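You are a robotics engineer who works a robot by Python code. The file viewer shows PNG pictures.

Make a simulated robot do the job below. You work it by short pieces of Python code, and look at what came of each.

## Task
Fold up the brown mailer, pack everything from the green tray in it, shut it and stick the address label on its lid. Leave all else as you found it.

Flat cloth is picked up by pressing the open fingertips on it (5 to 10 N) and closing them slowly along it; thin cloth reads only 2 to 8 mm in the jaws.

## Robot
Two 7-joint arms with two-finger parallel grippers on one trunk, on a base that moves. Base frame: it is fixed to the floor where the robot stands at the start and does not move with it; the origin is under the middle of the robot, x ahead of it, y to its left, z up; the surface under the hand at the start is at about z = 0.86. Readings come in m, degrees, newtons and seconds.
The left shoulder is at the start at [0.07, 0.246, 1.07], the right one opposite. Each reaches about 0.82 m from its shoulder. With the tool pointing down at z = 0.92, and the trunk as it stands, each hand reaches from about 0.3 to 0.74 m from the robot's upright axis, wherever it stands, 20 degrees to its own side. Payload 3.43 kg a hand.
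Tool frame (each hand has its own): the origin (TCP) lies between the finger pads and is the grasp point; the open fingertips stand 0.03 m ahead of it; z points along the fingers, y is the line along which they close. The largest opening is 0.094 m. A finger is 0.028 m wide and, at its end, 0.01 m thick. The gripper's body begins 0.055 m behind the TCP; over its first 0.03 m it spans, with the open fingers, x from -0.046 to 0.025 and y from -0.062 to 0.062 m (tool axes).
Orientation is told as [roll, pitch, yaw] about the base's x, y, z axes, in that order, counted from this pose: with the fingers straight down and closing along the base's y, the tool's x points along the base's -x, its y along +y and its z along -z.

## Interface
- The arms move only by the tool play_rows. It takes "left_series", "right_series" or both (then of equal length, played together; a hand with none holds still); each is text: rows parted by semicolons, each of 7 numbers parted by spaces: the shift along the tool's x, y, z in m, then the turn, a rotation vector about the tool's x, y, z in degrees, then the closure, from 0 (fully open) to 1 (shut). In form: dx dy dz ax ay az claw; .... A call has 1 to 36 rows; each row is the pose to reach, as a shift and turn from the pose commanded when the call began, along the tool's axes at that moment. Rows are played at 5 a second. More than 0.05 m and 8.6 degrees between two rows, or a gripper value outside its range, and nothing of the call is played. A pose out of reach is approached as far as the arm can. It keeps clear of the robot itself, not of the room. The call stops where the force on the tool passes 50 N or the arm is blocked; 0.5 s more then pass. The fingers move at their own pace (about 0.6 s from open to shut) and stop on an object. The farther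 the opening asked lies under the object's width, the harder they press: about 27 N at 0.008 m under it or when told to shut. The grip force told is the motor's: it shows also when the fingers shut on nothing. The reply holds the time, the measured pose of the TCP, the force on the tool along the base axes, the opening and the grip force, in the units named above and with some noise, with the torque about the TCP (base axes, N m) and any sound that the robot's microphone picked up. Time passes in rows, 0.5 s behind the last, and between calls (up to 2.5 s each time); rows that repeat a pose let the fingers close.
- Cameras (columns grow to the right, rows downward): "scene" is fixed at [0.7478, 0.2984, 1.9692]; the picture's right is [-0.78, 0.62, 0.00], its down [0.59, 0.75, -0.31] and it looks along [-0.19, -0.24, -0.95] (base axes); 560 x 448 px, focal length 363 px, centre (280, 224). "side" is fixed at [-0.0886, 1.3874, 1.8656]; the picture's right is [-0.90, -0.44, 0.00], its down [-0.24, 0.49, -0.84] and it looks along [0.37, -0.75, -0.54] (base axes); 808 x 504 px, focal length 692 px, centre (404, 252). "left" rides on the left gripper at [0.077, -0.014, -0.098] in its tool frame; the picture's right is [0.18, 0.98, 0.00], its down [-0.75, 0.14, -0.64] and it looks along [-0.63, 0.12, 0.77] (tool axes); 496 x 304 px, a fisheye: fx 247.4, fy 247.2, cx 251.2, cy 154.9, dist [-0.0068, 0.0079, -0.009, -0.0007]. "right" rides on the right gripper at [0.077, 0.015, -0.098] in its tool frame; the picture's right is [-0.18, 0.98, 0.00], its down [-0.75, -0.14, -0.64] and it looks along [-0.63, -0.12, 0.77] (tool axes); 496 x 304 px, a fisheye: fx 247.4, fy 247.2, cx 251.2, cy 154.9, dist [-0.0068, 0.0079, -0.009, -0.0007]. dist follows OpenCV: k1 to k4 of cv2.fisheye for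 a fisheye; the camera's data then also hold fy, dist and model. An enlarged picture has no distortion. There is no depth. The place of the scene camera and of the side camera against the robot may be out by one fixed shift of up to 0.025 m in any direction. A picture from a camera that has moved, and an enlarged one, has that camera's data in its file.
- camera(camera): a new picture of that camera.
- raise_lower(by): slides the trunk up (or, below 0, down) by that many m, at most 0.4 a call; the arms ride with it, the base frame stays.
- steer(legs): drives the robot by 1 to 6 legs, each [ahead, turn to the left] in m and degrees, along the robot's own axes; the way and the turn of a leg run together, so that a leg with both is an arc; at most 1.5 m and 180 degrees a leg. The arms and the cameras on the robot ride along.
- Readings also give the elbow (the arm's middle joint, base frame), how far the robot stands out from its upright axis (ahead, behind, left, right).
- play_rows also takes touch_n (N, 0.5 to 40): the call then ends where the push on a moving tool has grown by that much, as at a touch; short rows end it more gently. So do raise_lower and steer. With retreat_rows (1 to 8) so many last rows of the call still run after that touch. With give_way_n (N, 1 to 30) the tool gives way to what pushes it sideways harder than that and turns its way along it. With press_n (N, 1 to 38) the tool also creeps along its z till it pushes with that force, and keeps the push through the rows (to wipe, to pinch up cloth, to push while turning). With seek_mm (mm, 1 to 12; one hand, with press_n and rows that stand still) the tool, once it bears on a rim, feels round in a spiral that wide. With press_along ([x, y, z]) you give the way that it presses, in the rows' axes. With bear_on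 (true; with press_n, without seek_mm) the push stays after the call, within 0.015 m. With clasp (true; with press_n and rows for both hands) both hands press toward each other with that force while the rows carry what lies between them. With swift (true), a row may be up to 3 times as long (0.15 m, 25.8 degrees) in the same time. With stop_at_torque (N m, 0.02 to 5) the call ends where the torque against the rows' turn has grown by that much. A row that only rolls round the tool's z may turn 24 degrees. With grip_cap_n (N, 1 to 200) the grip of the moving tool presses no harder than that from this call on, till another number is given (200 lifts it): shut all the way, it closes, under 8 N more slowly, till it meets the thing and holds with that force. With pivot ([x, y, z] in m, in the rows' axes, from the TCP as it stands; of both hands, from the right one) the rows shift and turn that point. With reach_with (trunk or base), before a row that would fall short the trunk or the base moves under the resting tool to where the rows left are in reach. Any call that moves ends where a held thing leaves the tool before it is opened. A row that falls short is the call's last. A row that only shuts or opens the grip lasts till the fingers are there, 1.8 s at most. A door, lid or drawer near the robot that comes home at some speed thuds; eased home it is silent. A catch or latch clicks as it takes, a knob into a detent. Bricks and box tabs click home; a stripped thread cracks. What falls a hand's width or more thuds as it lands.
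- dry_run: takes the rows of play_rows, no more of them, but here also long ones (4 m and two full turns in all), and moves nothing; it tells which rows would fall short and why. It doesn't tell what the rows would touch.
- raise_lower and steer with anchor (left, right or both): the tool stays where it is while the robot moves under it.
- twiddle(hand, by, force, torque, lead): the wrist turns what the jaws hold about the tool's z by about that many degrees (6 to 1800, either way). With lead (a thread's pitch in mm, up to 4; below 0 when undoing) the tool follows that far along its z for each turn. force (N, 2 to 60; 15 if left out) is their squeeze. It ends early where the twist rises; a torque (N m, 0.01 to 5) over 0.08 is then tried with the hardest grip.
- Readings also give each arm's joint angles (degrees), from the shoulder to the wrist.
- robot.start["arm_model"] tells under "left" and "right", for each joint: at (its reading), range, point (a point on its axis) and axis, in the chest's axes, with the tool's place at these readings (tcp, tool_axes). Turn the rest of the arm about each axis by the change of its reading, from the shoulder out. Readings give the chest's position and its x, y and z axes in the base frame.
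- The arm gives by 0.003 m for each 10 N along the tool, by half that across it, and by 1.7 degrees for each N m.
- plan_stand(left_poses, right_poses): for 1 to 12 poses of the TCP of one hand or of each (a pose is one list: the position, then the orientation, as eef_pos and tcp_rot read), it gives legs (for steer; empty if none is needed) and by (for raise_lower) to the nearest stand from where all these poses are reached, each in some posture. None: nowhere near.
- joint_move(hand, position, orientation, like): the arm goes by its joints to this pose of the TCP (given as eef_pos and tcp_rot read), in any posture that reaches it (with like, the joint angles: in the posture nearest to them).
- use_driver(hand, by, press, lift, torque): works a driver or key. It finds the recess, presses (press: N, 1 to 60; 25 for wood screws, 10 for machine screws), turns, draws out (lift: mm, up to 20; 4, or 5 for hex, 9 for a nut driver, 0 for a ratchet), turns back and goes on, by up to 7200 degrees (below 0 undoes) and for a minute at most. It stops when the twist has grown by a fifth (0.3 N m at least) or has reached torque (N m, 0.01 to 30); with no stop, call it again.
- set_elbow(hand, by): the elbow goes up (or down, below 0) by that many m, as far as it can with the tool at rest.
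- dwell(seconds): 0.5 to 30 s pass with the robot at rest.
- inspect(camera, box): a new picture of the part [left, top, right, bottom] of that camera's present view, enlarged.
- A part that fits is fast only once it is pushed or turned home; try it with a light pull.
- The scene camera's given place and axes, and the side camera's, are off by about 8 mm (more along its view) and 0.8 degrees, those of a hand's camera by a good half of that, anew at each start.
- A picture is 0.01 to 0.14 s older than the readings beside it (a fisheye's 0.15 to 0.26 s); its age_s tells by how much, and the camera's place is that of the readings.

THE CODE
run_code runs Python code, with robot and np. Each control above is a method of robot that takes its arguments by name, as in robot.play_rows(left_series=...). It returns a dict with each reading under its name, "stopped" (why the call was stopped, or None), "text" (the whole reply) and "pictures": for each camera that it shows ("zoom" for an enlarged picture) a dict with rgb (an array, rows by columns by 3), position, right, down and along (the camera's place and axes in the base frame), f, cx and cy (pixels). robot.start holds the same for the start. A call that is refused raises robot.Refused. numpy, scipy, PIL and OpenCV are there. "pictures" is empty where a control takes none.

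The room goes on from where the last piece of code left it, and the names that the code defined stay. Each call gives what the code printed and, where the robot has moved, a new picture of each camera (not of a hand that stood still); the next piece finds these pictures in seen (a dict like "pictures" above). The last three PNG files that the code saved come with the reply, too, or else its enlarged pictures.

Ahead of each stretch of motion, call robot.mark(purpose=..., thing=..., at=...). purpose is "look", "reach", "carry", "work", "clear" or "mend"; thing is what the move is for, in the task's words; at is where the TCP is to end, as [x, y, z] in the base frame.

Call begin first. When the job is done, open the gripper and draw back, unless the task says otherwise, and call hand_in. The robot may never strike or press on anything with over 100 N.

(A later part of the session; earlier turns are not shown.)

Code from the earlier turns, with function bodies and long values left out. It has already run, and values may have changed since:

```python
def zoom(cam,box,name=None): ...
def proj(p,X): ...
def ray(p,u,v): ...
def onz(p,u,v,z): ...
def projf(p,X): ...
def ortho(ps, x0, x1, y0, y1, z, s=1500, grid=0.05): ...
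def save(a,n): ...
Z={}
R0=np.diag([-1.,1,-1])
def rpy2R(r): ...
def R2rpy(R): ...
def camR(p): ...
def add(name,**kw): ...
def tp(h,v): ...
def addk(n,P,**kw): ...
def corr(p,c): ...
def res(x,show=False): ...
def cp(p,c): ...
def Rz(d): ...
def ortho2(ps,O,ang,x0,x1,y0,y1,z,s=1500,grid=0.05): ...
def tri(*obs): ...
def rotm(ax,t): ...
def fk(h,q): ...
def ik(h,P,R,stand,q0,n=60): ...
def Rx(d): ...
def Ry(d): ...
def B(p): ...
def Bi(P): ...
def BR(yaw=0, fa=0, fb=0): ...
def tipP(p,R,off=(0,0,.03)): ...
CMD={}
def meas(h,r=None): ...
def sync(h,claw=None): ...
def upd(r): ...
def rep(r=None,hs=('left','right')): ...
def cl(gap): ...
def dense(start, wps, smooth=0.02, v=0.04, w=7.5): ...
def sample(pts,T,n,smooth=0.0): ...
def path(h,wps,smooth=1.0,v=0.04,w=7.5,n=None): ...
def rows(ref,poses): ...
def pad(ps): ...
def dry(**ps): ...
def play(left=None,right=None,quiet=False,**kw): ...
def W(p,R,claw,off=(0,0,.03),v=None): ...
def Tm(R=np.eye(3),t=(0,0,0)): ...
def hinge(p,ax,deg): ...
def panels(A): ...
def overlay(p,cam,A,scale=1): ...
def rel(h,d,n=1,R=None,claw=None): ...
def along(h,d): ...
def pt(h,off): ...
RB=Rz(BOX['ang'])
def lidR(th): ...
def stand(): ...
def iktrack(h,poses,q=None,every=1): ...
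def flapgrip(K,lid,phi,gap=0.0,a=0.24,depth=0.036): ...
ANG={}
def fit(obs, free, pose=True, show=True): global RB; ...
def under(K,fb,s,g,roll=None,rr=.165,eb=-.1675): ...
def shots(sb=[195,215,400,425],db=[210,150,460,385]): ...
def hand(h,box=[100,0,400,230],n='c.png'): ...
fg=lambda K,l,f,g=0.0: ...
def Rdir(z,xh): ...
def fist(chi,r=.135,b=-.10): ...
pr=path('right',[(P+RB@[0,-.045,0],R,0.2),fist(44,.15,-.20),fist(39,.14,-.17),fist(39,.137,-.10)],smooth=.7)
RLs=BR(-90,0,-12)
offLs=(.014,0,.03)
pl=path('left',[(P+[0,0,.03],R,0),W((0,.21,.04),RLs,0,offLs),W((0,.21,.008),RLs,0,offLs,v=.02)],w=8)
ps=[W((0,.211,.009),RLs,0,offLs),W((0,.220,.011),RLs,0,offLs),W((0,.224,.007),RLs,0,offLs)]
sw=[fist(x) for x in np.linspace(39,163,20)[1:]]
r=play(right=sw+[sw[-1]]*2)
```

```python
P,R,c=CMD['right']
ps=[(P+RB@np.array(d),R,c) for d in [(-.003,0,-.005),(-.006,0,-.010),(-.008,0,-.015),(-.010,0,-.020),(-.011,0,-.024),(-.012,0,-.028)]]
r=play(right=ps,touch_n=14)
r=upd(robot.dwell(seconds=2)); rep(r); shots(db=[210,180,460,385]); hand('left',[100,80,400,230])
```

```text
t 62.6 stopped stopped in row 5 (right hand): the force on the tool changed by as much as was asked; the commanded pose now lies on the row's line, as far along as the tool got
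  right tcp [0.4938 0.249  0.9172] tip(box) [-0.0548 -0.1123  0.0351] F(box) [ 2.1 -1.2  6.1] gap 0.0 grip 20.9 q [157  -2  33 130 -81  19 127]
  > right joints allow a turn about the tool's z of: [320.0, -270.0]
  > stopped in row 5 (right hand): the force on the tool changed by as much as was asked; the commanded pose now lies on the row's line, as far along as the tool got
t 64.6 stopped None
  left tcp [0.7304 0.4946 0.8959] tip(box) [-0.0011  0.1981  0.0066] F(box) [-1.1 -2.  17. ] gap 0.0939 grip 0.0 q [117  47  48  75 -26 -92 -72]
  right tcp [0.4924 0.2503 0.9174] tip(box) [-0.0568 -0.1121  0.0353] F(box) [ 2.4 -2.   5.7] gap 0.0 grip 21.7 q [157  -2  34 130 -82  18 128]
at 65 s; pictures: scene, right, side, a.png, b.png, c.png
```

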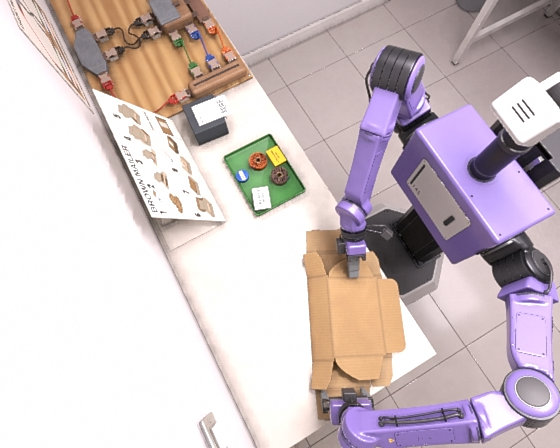

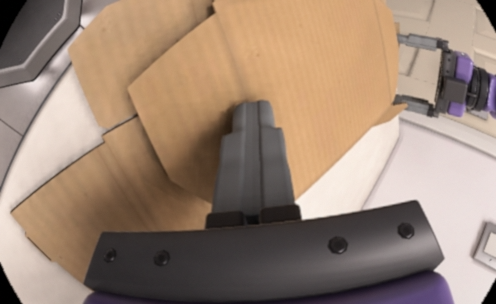

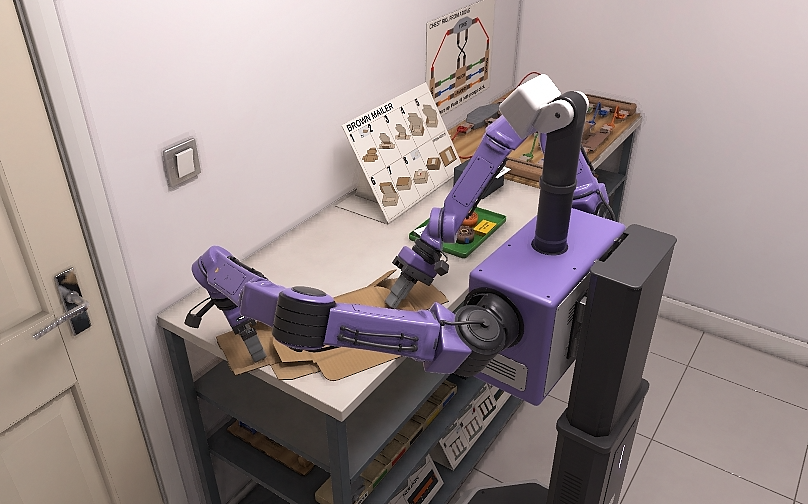

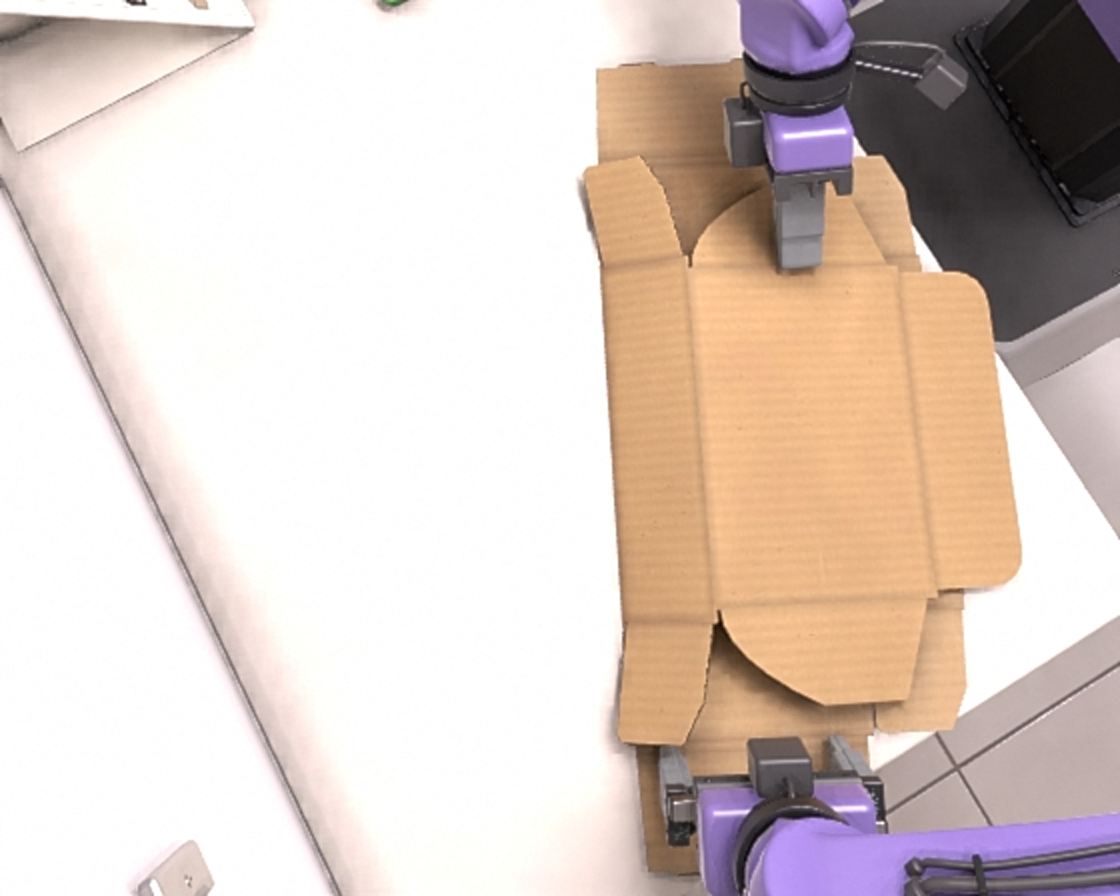

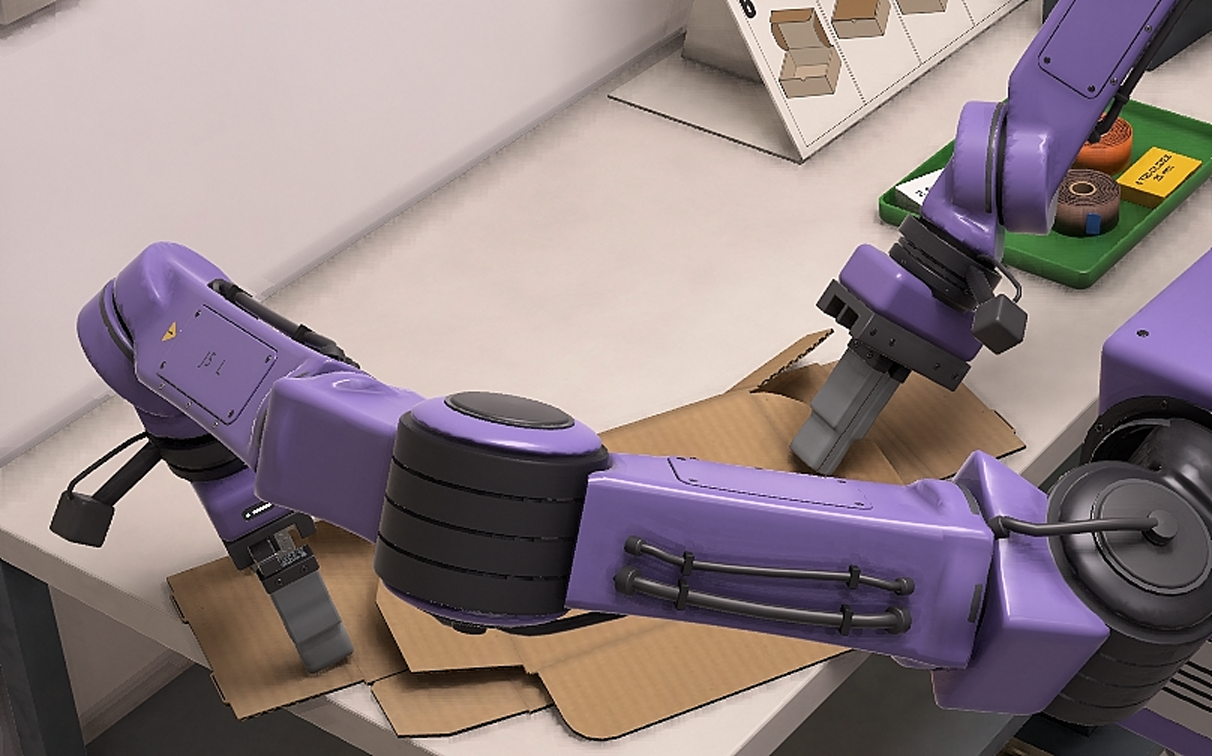

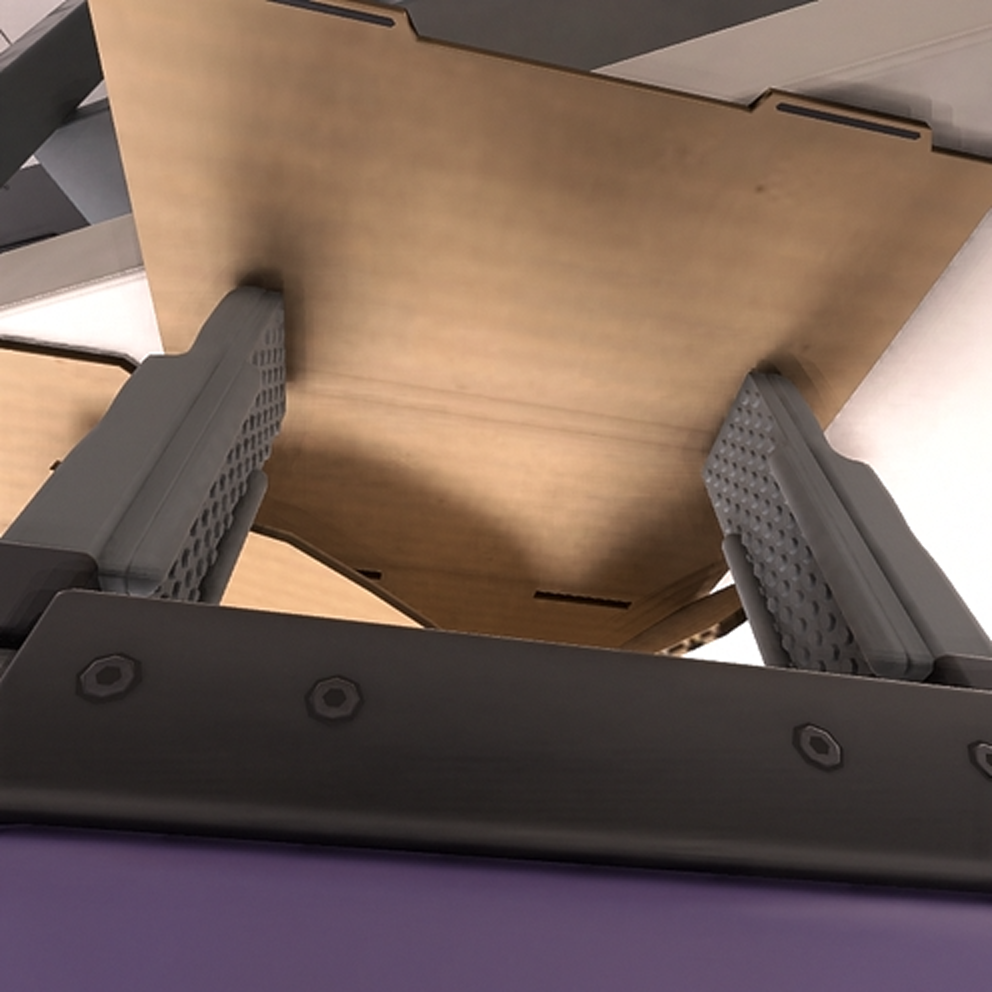

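```python
bk=[fist(x,b=-.108) for x in np.linspace(160,52,14)]
robot.mark(purpose='clear',thing='brown mailer (let the back wall spring back)',at=list(bk[-1][0]))
r=play(right=bk); print(r['left_ft_force']); shots(db=[210,130,460,385]); hand('right')
```

```text
t 67.9 stopped None
  right tcp [0.6725 0.122  0.9671] tip(box) [ 0.1578 -0.1049  0.1032] F(box) [ 0.1 -0.2  0.5] gap 0.0 grip 20.8 q [ 122   24   26   88 -134   66  121]
  > right joints allow a turn about the tool's z of: [60.0, -310.0]
[-1.9, -0.7, 17.6]
at 68 s; pictures: scene, right, side, a.png, b.png, c.png
```

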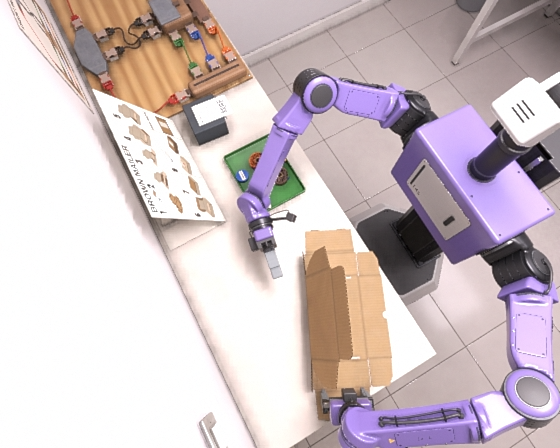

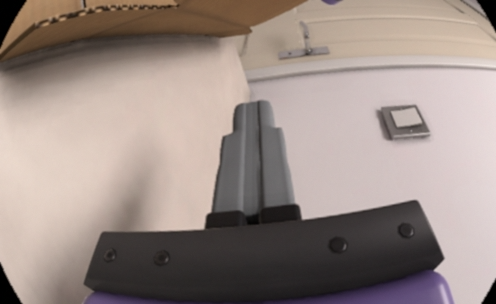

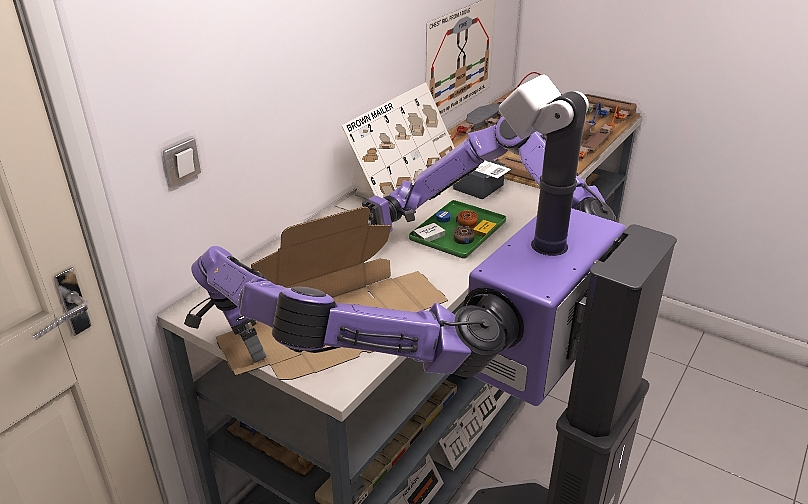

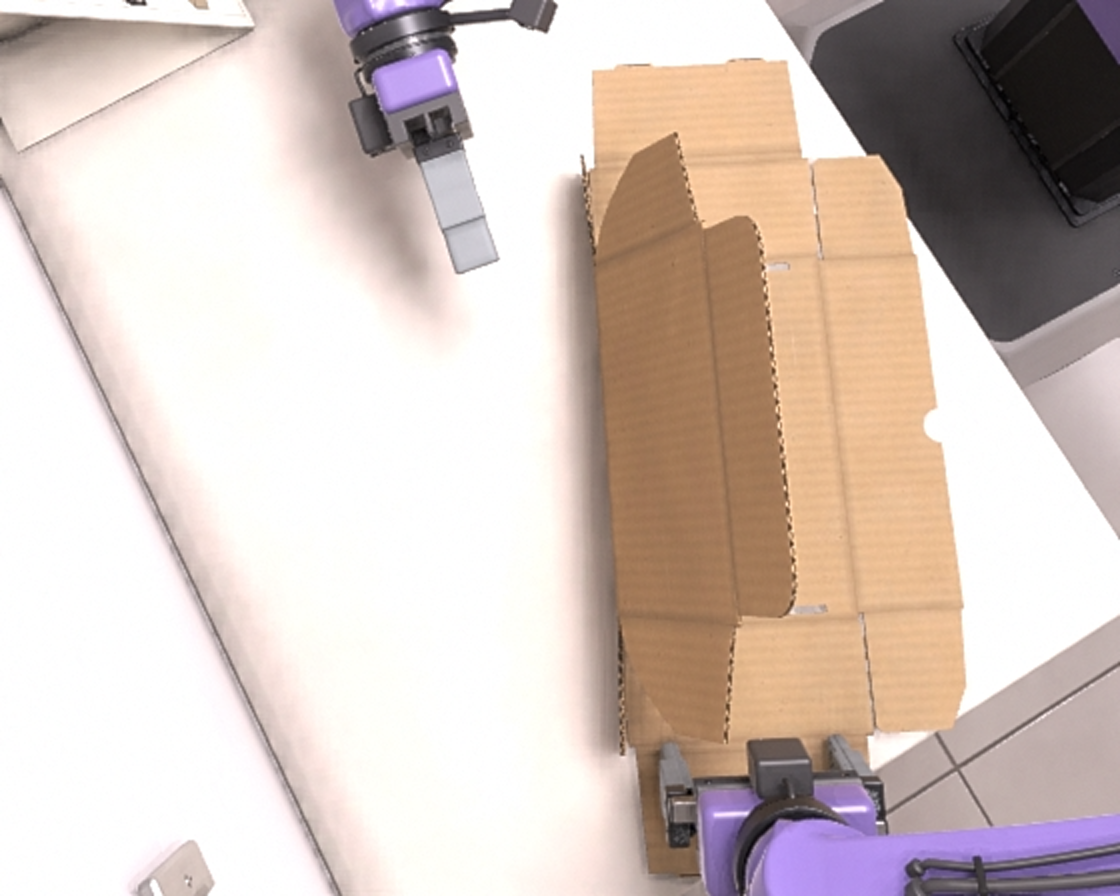

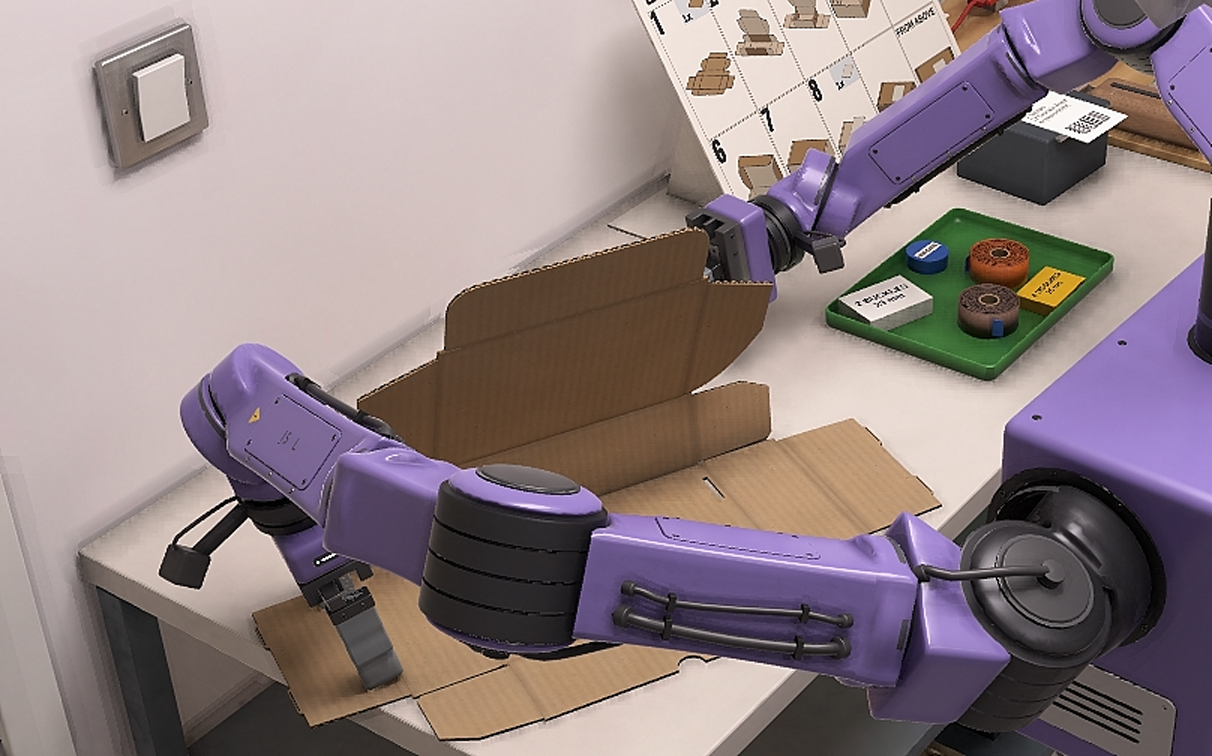

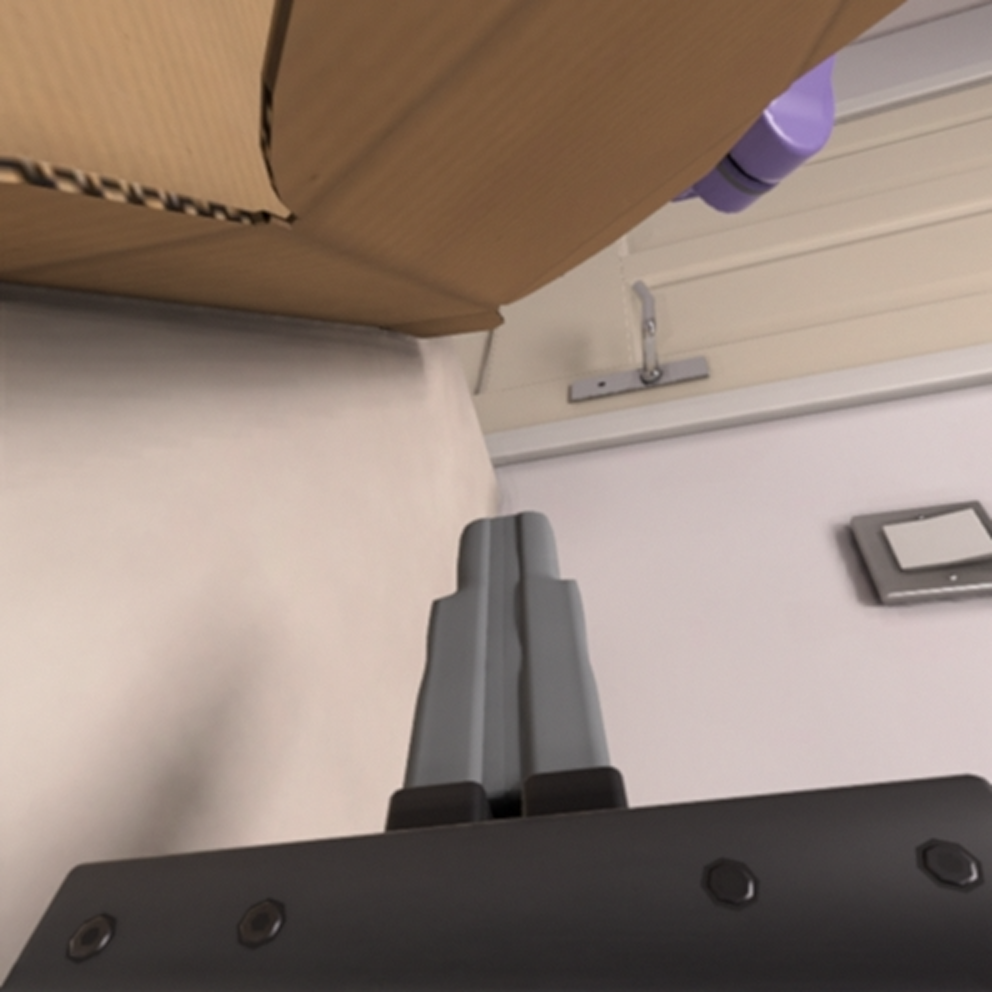

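```python
ANG.update(K=85,lid=25,dR=0,dL=0,T=0)
fit([(Z['a'],'scene',2,[('IR',.071,-.262,593,71),('IR',-.071,-.262,786,61),('IL',.071,.262,647,873),('eFL',-.128,.188,955,728),('eFR',-.128,-.188,878,155),('base',-.078,.117,861,613),('base',-.078,-.117,820,259),('F',-.146,.116,963,607),
 ('lid',.296,.108,738,625),('lid',.296,-.108,702,223),('dL',.269,.168,725,742),('dR',.269,-.168,676,132),('dR',.212,-.168,634,156),('eKL',.128,.188,622,753),('eKR',.128,-.188,583,156)]),
 (Z['b'],'side',1.5,[('IL',.071,.262,253,613),('IL',-.071,.262,309,724),('IR',.071,-.262,852,418),('lid',.296,.108,438,352),('lid',.296,-.108,709,280),('dL',.269,.168,358,399),('dR',.269,-.168,772,284),('eFL',-.128,.188,444,738),('eKR',.128,-.188,769,386),('K',.146,-.115,697,393)]),
 (Z['r'],'right',2,[('K',.146,-.115,275,220),('K',.146,.115,497,315)])],['K','lid','dR','dL','eKL','eKR'])
```

```text
O [0.6147 0.3271 0.86  ] ang -34.92 {'K': np.float64(84.0), 'lid': np.float64(27.8), 'dR': np.float64(2.6), 'dL': np.float64(0.5), 'eKL': np.float64(-3.0), 'eKR': np.float64(-2.2), 'T': 0}
res mm [1.7 2.1 1.3 2.9 0.8 1.2 1.4 0.5 0.9 1.1 1.5 0.7 1.8 1.3 2.1 1.1 1.4 1.4 1.1 2.8 1.3 1.9 3.9 1.2 6.1 2.3 1.9]
at 68 s; pictures: none, as the robot has not moved
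```

```python
aG=.205
def fg(K,l,f=0,g=0.,d=.046): return flapgrip(K,l,f,g,aG,d)
sync('right'); P,R,c=CMD['right']
app=path('right',[(P+RB@[-.02,-.085,.015],R,.8),fg(84,22,0,.07,-.018),fg(84,28,2,.06,.0),fg(84,28,2,.05,.046)+(.025,)],smooth=.8,w=8)
bend=[fg(84,28,2,.02),fg(84,28,2,0),fg(85,26,1)]+[fg(K,l) for K,l in [(87,18),(89,9),(91,0),(93,-9),(95,-18),(96,-26),(97,-33),(97,-36)]]
back=[bend[-1]]*8+[fg(K,l) for K,l in [(95,-28),(92,-18),(89,-9),(86,-1)]]+[fg(85,0,0,.035),fg(85,0,0,.07)]
iktrack('right',app+bend+back,every=5); d=dry(right=app+bend+back)
if 'every row' in d['text']:
    robot.mark(purpose='mend',thing='brown mailer (bend the lid back upright)',at=list(app[-1][0]))
    r=play(right=app); hand('right')
```

```text
0 [ 127   30   23   95 -137   66  119] err 0.0000 elbow [ 0.04 -0.56  0.35] wrist [ 0.21 -0.35  0.14]
5 [ 137   45   21  111 -139   52   94] err 0.0000 elbow [ 0.01 -0.63  0.35] wrist [ 0.16 -0.4   0.15]
10 [ 130   60   33  122 -135   31   55] err 0.0001 elbow [ 0.01 -0.69  0.3 ] wrist [ 0.11 -0.41  0.15]
15 [ 107   70   57  129 -125   21    3] err 0.0001 elbow [ 0.   -0.72  0.23] wrist [ 0.07 -0.4   0.13]
20 [ 89  59  75 125 -89  16 -40] err 0.0001 elbow [ 0.04 -0.67  0.2 ] wrist [ 0.05 -0.34  0.12]
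25 [  98   57   67  121 -107   19    8] err 0.0001 elbow [ 0.04 -0.66  0.23] wrist [ 0.08 -0.34  0.13]
30 [ 104   55   59  117 -111   25   35] err 0.0001 elbow [ 0.04 -0.65  0.24] wrist [ 0.1  -0.34  0.12]
35 [ 104   55   59  117 -111   25   35] err 0.0001 elbow [ 0.04 -0.65  0.24] wrist [ 0.1  -0.34  0.12]
40 [ 100   57   64  119 -110   21   16] err 0.0002 elbow [ 0.04 -0.66  0.23] wrist [ 0.09 -0.34  0.13]
43 [  99   57   66  120 -110   20   11] err 0.0001 elbow [ 0.04 -0.66  0.23] wrist [ 0.09 -0.34  0.13]
dry n 44 every row is in reach
t 73.0 stopped None
  right tcp [0.5818 0.1679 0.982 ] tip(box) [ 0.0653 -0.1194  0.1225] F(box) [-0.5 -0.2 -0.8] gap 0.0499 grip 0.2 q [ 87  59  76 124 -89  16 -41]
  > right joints allow a turn about the tool's z of: [210.0, -130.0]
at 73 s; pictures: scene, right, side, c.png
```

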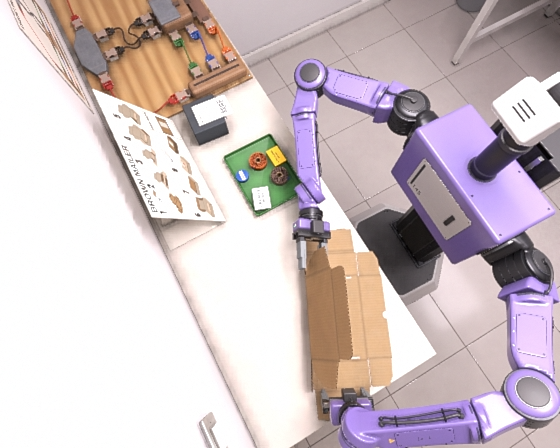

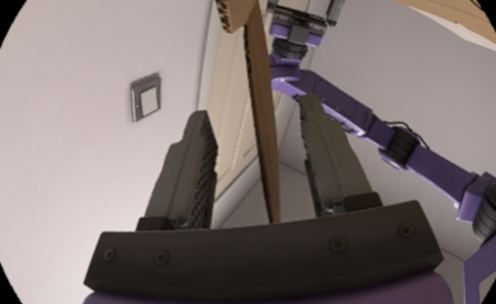

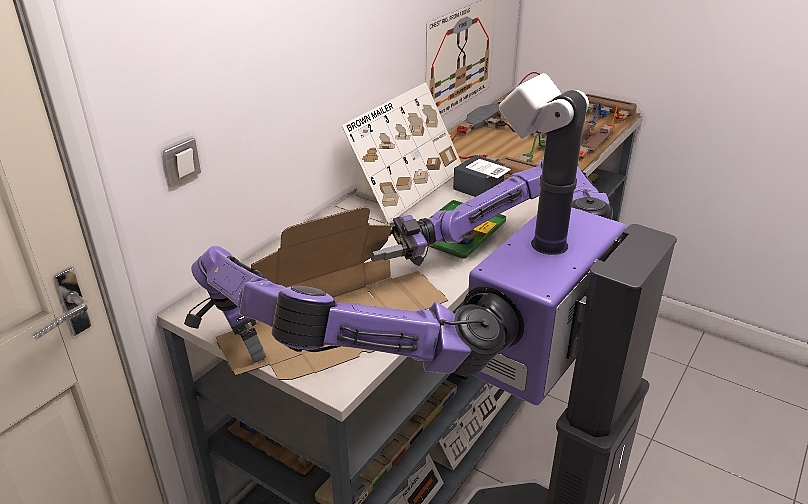

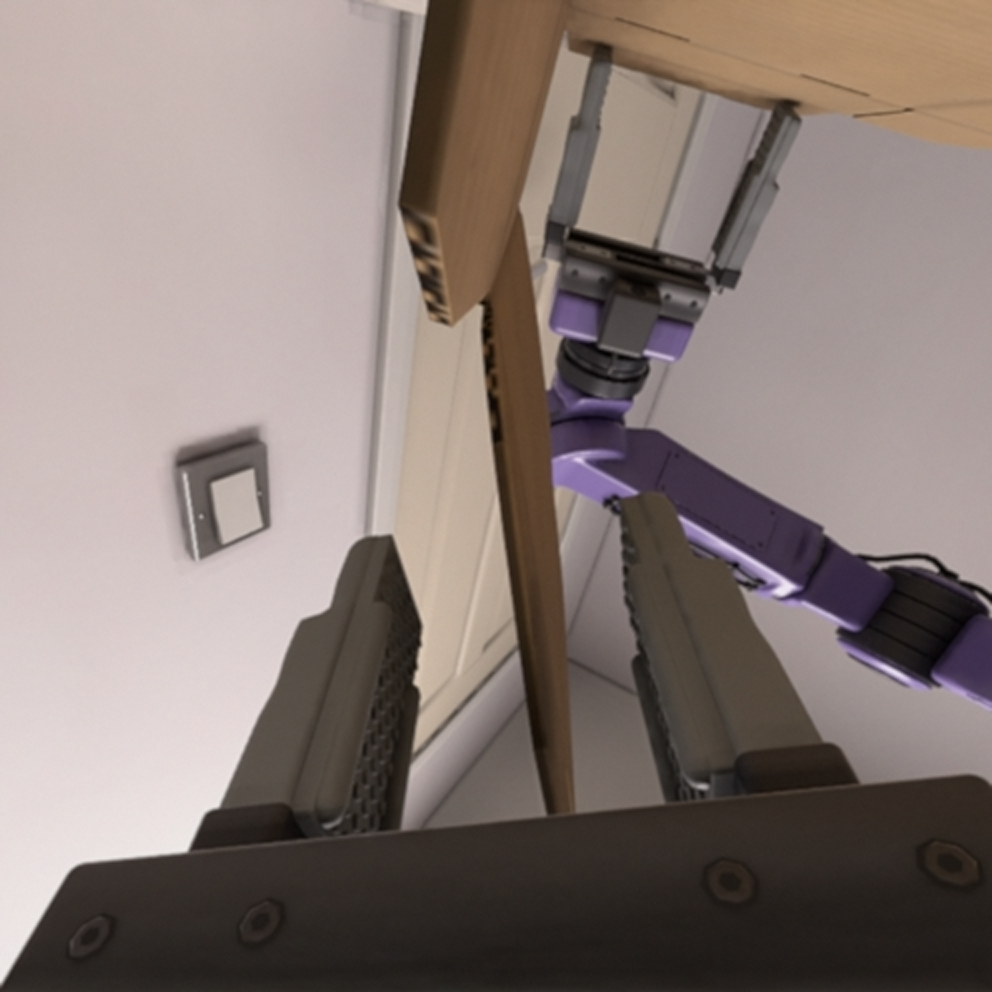

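```python
robot.mark(purpose='mend',thing='brown mailer (bend the lid back upright)',at=list(back[-1][0]))
r=play(right=bend+back[:8]); print(r['right_wrist_torque'],r['left_ft_force']); Z['h']=zoom('side',[210,130,460,385]); save(overlay(Z['h'],'side',dict(K=90,lid=-27),1.5),'c.png')
r=play(right=back[8:]); shots(db=[210,130,460,385])
```

```text
t 77.3 stopped None
  right tcp [0.6113 0.1462 0.9789] tip(box) [ 0.1009 -0.1203  0.1189] F(box) [ 3.  -2.4 -0.1] gap 0.0066 grip 27.3 q [ 103   54   60  117 -111   24   34]
  > right joints allow a turn about the tool's z of: [140.0, -250.0]
[-0.42, -0.11, 0.0] [-2.3, 0.2, 18.7]
t 78.8 stopped None
  right tcp [0.6036 0.1534 0.9852] tip(box) [ 0.0905 -0.1188  0.1254] F(box) [ 0.3 -0.6 -0.1] gap 0.07 grip 0.1 q [  99   56   65  119 -109   21    9]
  > right joints allow a turn about the tool's z of: [170.0, -230.0]
at 79 s; pictures: scene, right, side, c.png, a.png, b.png
```

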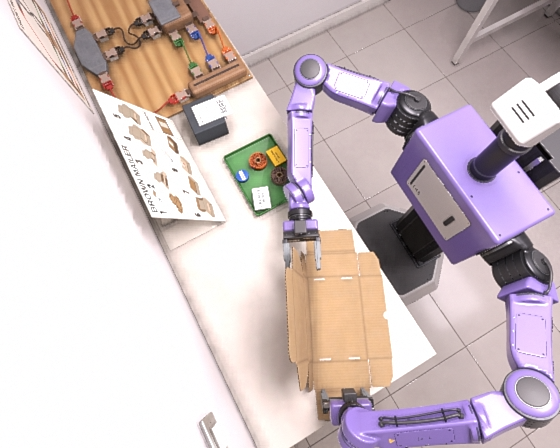

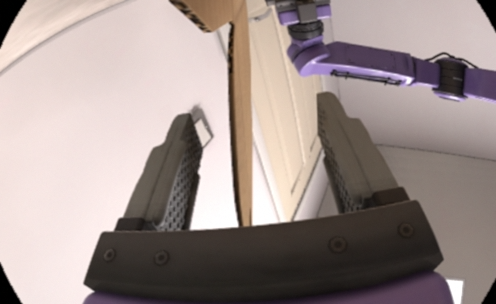

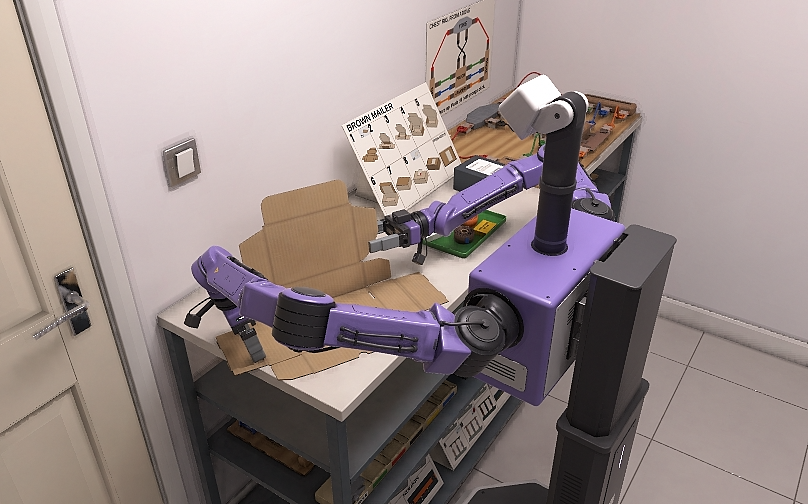

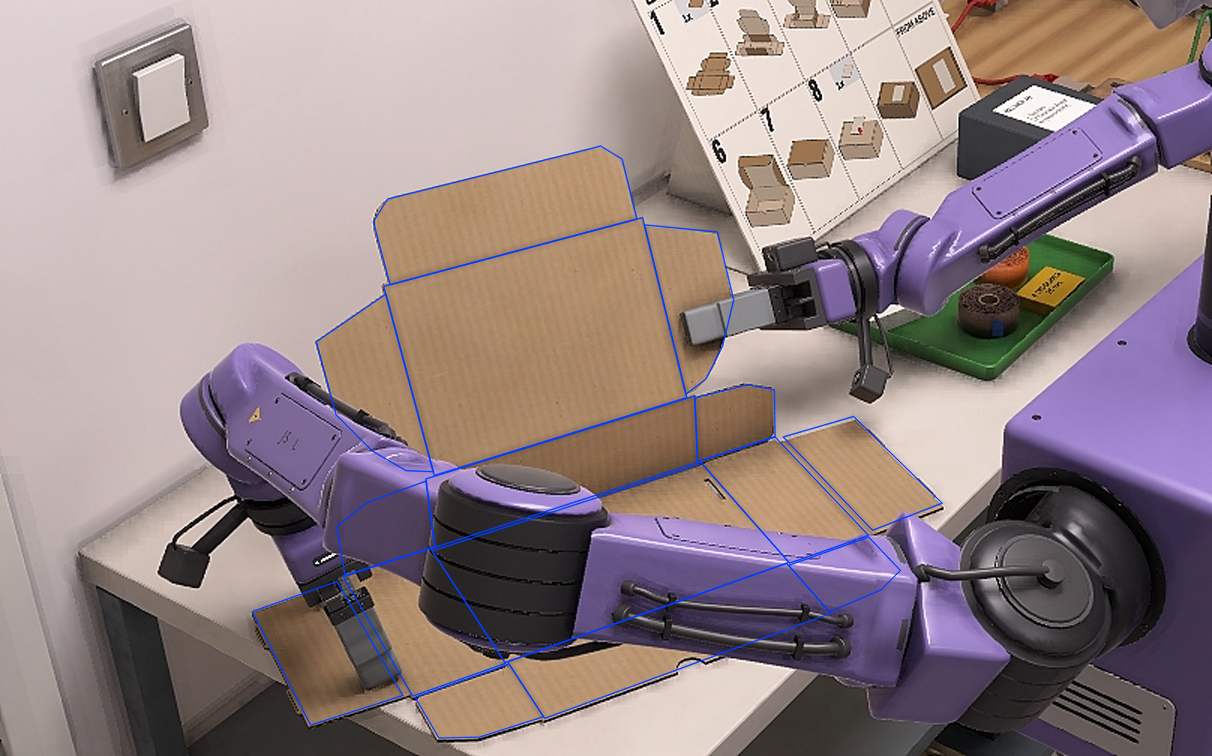

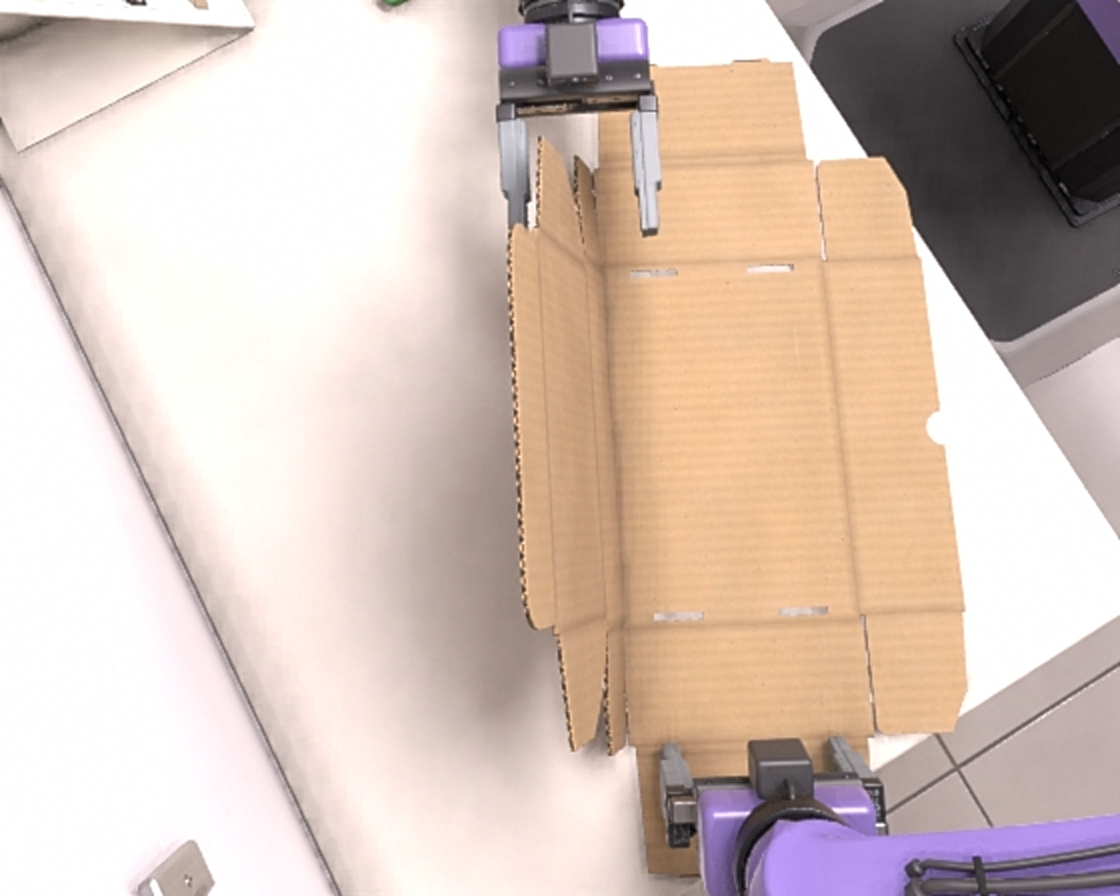

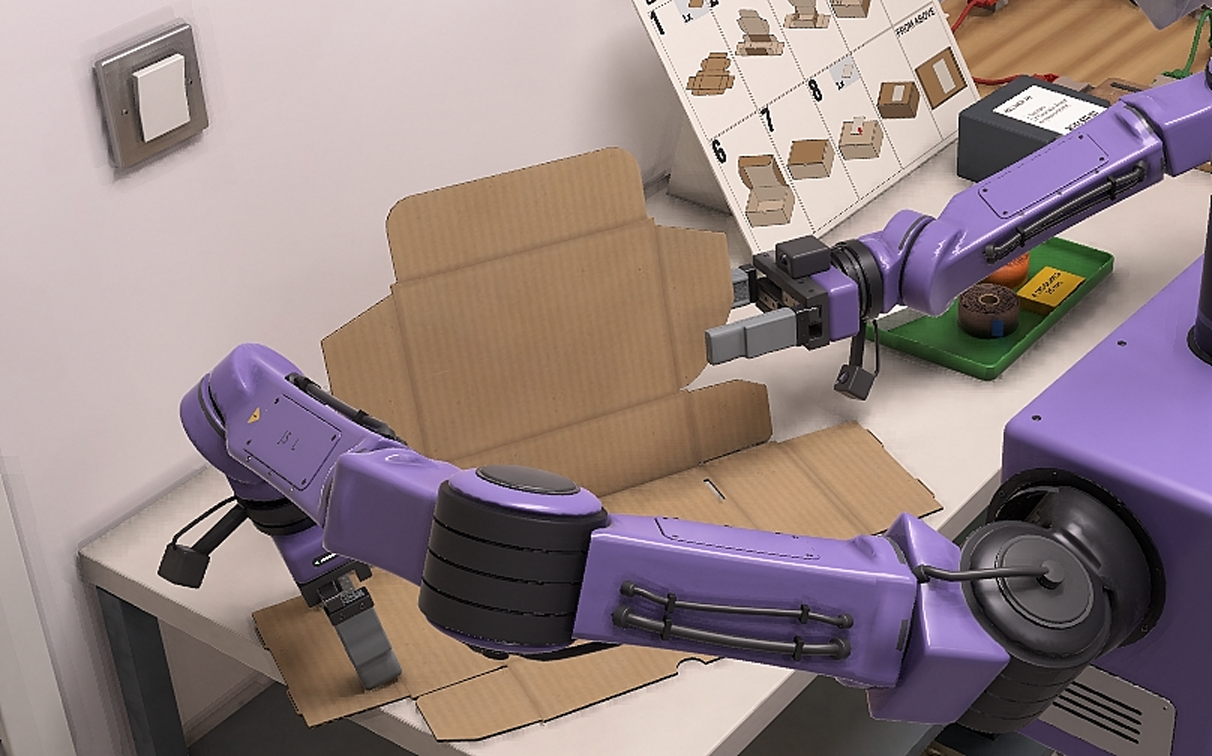

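```python
ANG.update(K=78,lid=2)
fit([(Z['a'],'scene',2,[('IR',-.071,-.262,792,63),('IL',.071,.262,647,873),('eFL',-.128,.188,955,731),('eFR',-.128,-.188,884,157),('base',-.078,.117,863,616),('base',-.078,-.117,824,261),('F',-.146,.116,964,611),('base',.078,.117,624,626),
 ('lid',.296,.108,554,628),('dL',.269,.168,573,750),('dR',.269,-.168,541,137),('eKL',.128,.188,610,754),('eKR',.128,-.188,577,156),('K',.146,.115,608,634)]),
 (Z['b'],'side',1.5,[('IL',.071,.262,252,613),('IL',-.071,.262,309,724),('IR',.071,-.262,854,421),('lid',.296,.108,391,285),('lid',.296,-.108,651,219),('dL',.269,.168,320,341),('dR',.269,-.168,726,235),('eFL',-.128,.188,444,740),('eKR',.128,-.188,766,385),('K',.146,-.115,690,391)])],['K','lid','dR','dL','eKL','eKR'])
```

```text
O [0.6134 0.3291 0.86  ] ang -35.34 {'K': np.float64(78.3), 'lid': np.float64(-2.5), 'dR': np.float64(0.9), 'dL': np.float64(1.0), 'eKL': np.float64(-5.5), 'eKR': np.float64(-4.5), 'T': 0}
res mm [2.3 1.5 1.7 0.3 0.8 1.5 1.6 0.9 4.2 1.7 1.  0.8 1.1 3.1 0.6 1.9 1.7 0.9 2.1 0.4 3.1 5.4 1.  2.2]
at 79 s; pictures: none, as the robot has not moved
```

```python
FV=np.array([[x,y,0] for x in (-.014,.014) for y in (-.010,.010)])
def earpose(name,eps,R,wall,rho=.05,h=.019,clear=0.):
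    s=1 if name[2]=='L' else -1; w=name[1]; sa=1 if w=='K' else -1
    M=panels({w:wall,name:eps})[name][0]
    p=(M@[sa*(.077+h),s*(.1155+rho),0,1])[:3]; n=-M[:3,2]
    Rl=RB.T@R; sup=(-(FV@Rl.T)@n).max()
    return W(p+n*(sup+clear),R,1)
def azR(az,tilt,flip=False):
    # fingers point along azimuth az (box frame), leaning tilt from the vertical; camera on the low side
    return RB@Rz(az)@Ry(-tilt)@Rz(180 if flip else 0)@R0
RKR=lambda e:azR(np.interp(e,[0,70,168],[112,90,28]),np.interp(e,[0,100,168],[45,45,40]))
sync('right'); P,R,c=CMD['right']
e0=earpose('eKR',-5,RKR(0),78,clear=.012)
app=path('right',[(P+RB@[.003,-.07,.0],R@Ry(8),.4),(e0[0]+RB@[.012,-.04,.035],e0[1],1),e0],smooth=.8,w=8)
sw=[earpose('eKR',e,RKR(e),78) for e in np.linspace(0,168,14)]
bk=[earpose('eKR',e,RKR(max(e,110)),78,h=.019+(168-e)*.0002) for e in (155,138,120,102,84,68)]
print(len(app)); iktrack('right',app+sw+bk,every=4)
for x in app+sw: print(Bi(x[0]+x[1]@[0,0,.03]).round(3),end=' ')
d=dry(right=app+sw+bk)
```

```text
9
0 [ 110   62   55  123 -122   19   24] err 0.0001 elbow [ 0.03 -0.69  0.25] wrist [ 0.1  -0.38  0.14]
4 [ 141   41   22  114 -157   37   57] err 0.0001 elbow [ 0.01 -0.63  0.37] wrist [ 0.15 -0.39  0.18]
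8 [ 135   18   20  101 -162   44   59] err 0.0000 elbow [ 0.02 -0.51  0.39] wrist [ 0.17 -0.31  0.17]
12 [ 143   22   23  119 -147   22   67] err 0.0000 elbow [-0.   -0.54  0.41] wrist [ 0.09 -0.32  0.18]
16 [ 137   26   41  128 -126  -20   87] err 0.0000 elbow [ 0.01 -0.54  0.39] wrist [-0.   -0.28  0.19]
20 [ 134    6   52  117 -100  -51  119] err 0.0001 elbow [-0.01 -0.44  0.4 ] wrist [-0.06 -0.18  0.19]
24 [ 135    8   52  119 -101  -49  116] err 0.0001 elbow [-0.01 -0.45  0.4 ] wrist [-0.06 -0.19  0.2 ]
28 [ 139   29   44  132 -116  -34   94] err 0.0001 elbow [ 0.01 -0.56  0.4 ] wrist [-0.02 -0.29  0.21]
[ 0.095 -0.157  0.123] [ 0.097 -0.183  0.117] [ 0.101 -0.191  0.106] [ 0.106 -0.193  0.093] [ 0.111 -0.195  0.08 ] [ 0.116 -0.198  0.068] [ 0.121 -0.2    0.055] [ 0.12  -0.189  0.037] [ 0.112 -0.163  0.013] [ 0.097 -0.166  0.017] [ 0.086 -0.168  0.019] [ 0.074 -0.168  0.021] [ 0.063 -0.165  0.024] [ 0.052 -0.159  0.026] [ 0.043 -0.151  0.028] [ 0.036 -0.14   0.03 ] [ 0.031 -0.128  0.031] [ 0.03  -0.115  0.031] [ 0.032 -0.103  0.031] [ 0.036 -0.091  0.03 ] [ 0.042 -0.082  0.028] [ 0.05  -0.074  0.027] [ 0.059 -0.068  0.025] dry n 29 every row is in reach
at 79 s; pictures: scene, side
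```

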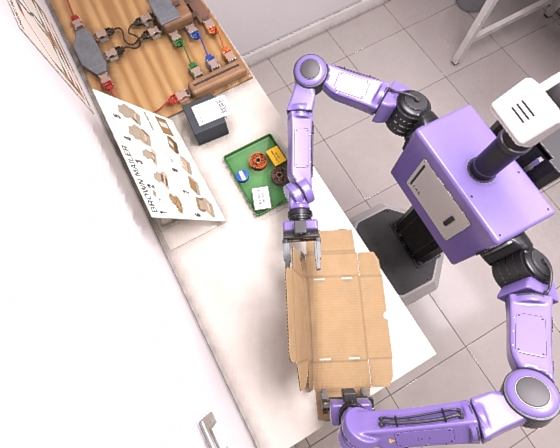

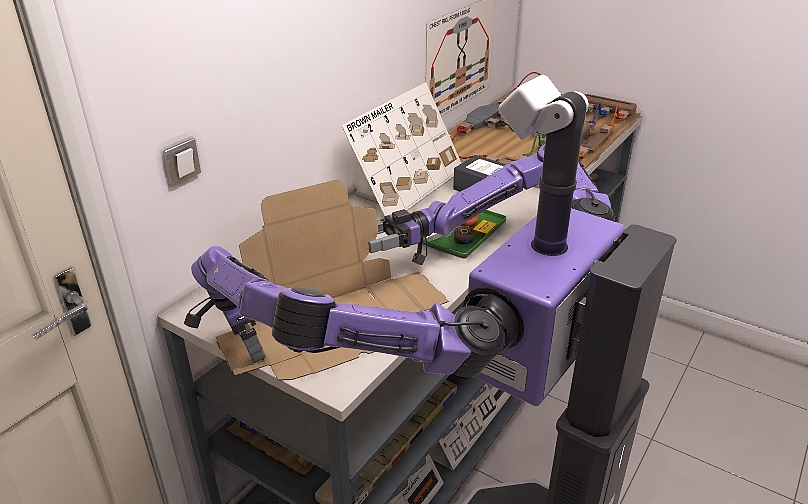

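```python
e0=earpose('eKR',-5,RKR(0),78,h=.029,clear=.012)
app=path('right',[(P+RB@[.003,-.07,.0],R@Ry(8),.4),(e0[0]+RB@[.012,-.04,.035],e0[1],1),e0],smooth=.8,w=8)
sw=[earpose('eKR',e,RKR(e),78,h=np.interp(e,[0,60],[.026,.019])) for e in np.linspace(0,168,14)]
robot.mark(purpose='work',thing='brown mailer (fold the right back ear in)',at=list(sw[-1][0]))
r=play(right=app+sw+[sw[-1]]*10); print(r['left_ft_force']); hand('right')
r=play(right=bk); shots(db=[210,130,460,385])
```

```text
t 85.5 stopped None
  right tcp [0.6017 0.2405 0.9115] tip(box) [ 0.0588 -0.0701  0.0286] F(box) [-1.1  0.8  0.5] gap 0.0 grip 21.2 q [126   2  58 107 -86 -69 126]
  > right joints allow a turn about the tool's z of: [50.0, -290.0]
[0.1, -0.8, 18.1]
Traceback (most recent call last):
  File "code47", line 6, in <module>
    r=play(right=bk); shots(db=[210,130,460,385])
  File "code12", line 52, in play
    r=upd(robot.play_rows(**{h+'_series':rows(CMD[h],p) for h,p in seg.items()},**kw))
          ~~~~~~~~~~~~~~~^^^^^^^^^^^^^^^^^^^^^^^^^^^^^^^^^^^^^^^^^^^^^^^^^^^^^^^^^^^^
Refused: row 2 steps farther than a row can; nothing moved
at 86 s; pictures: scene, right, side, c.png
```

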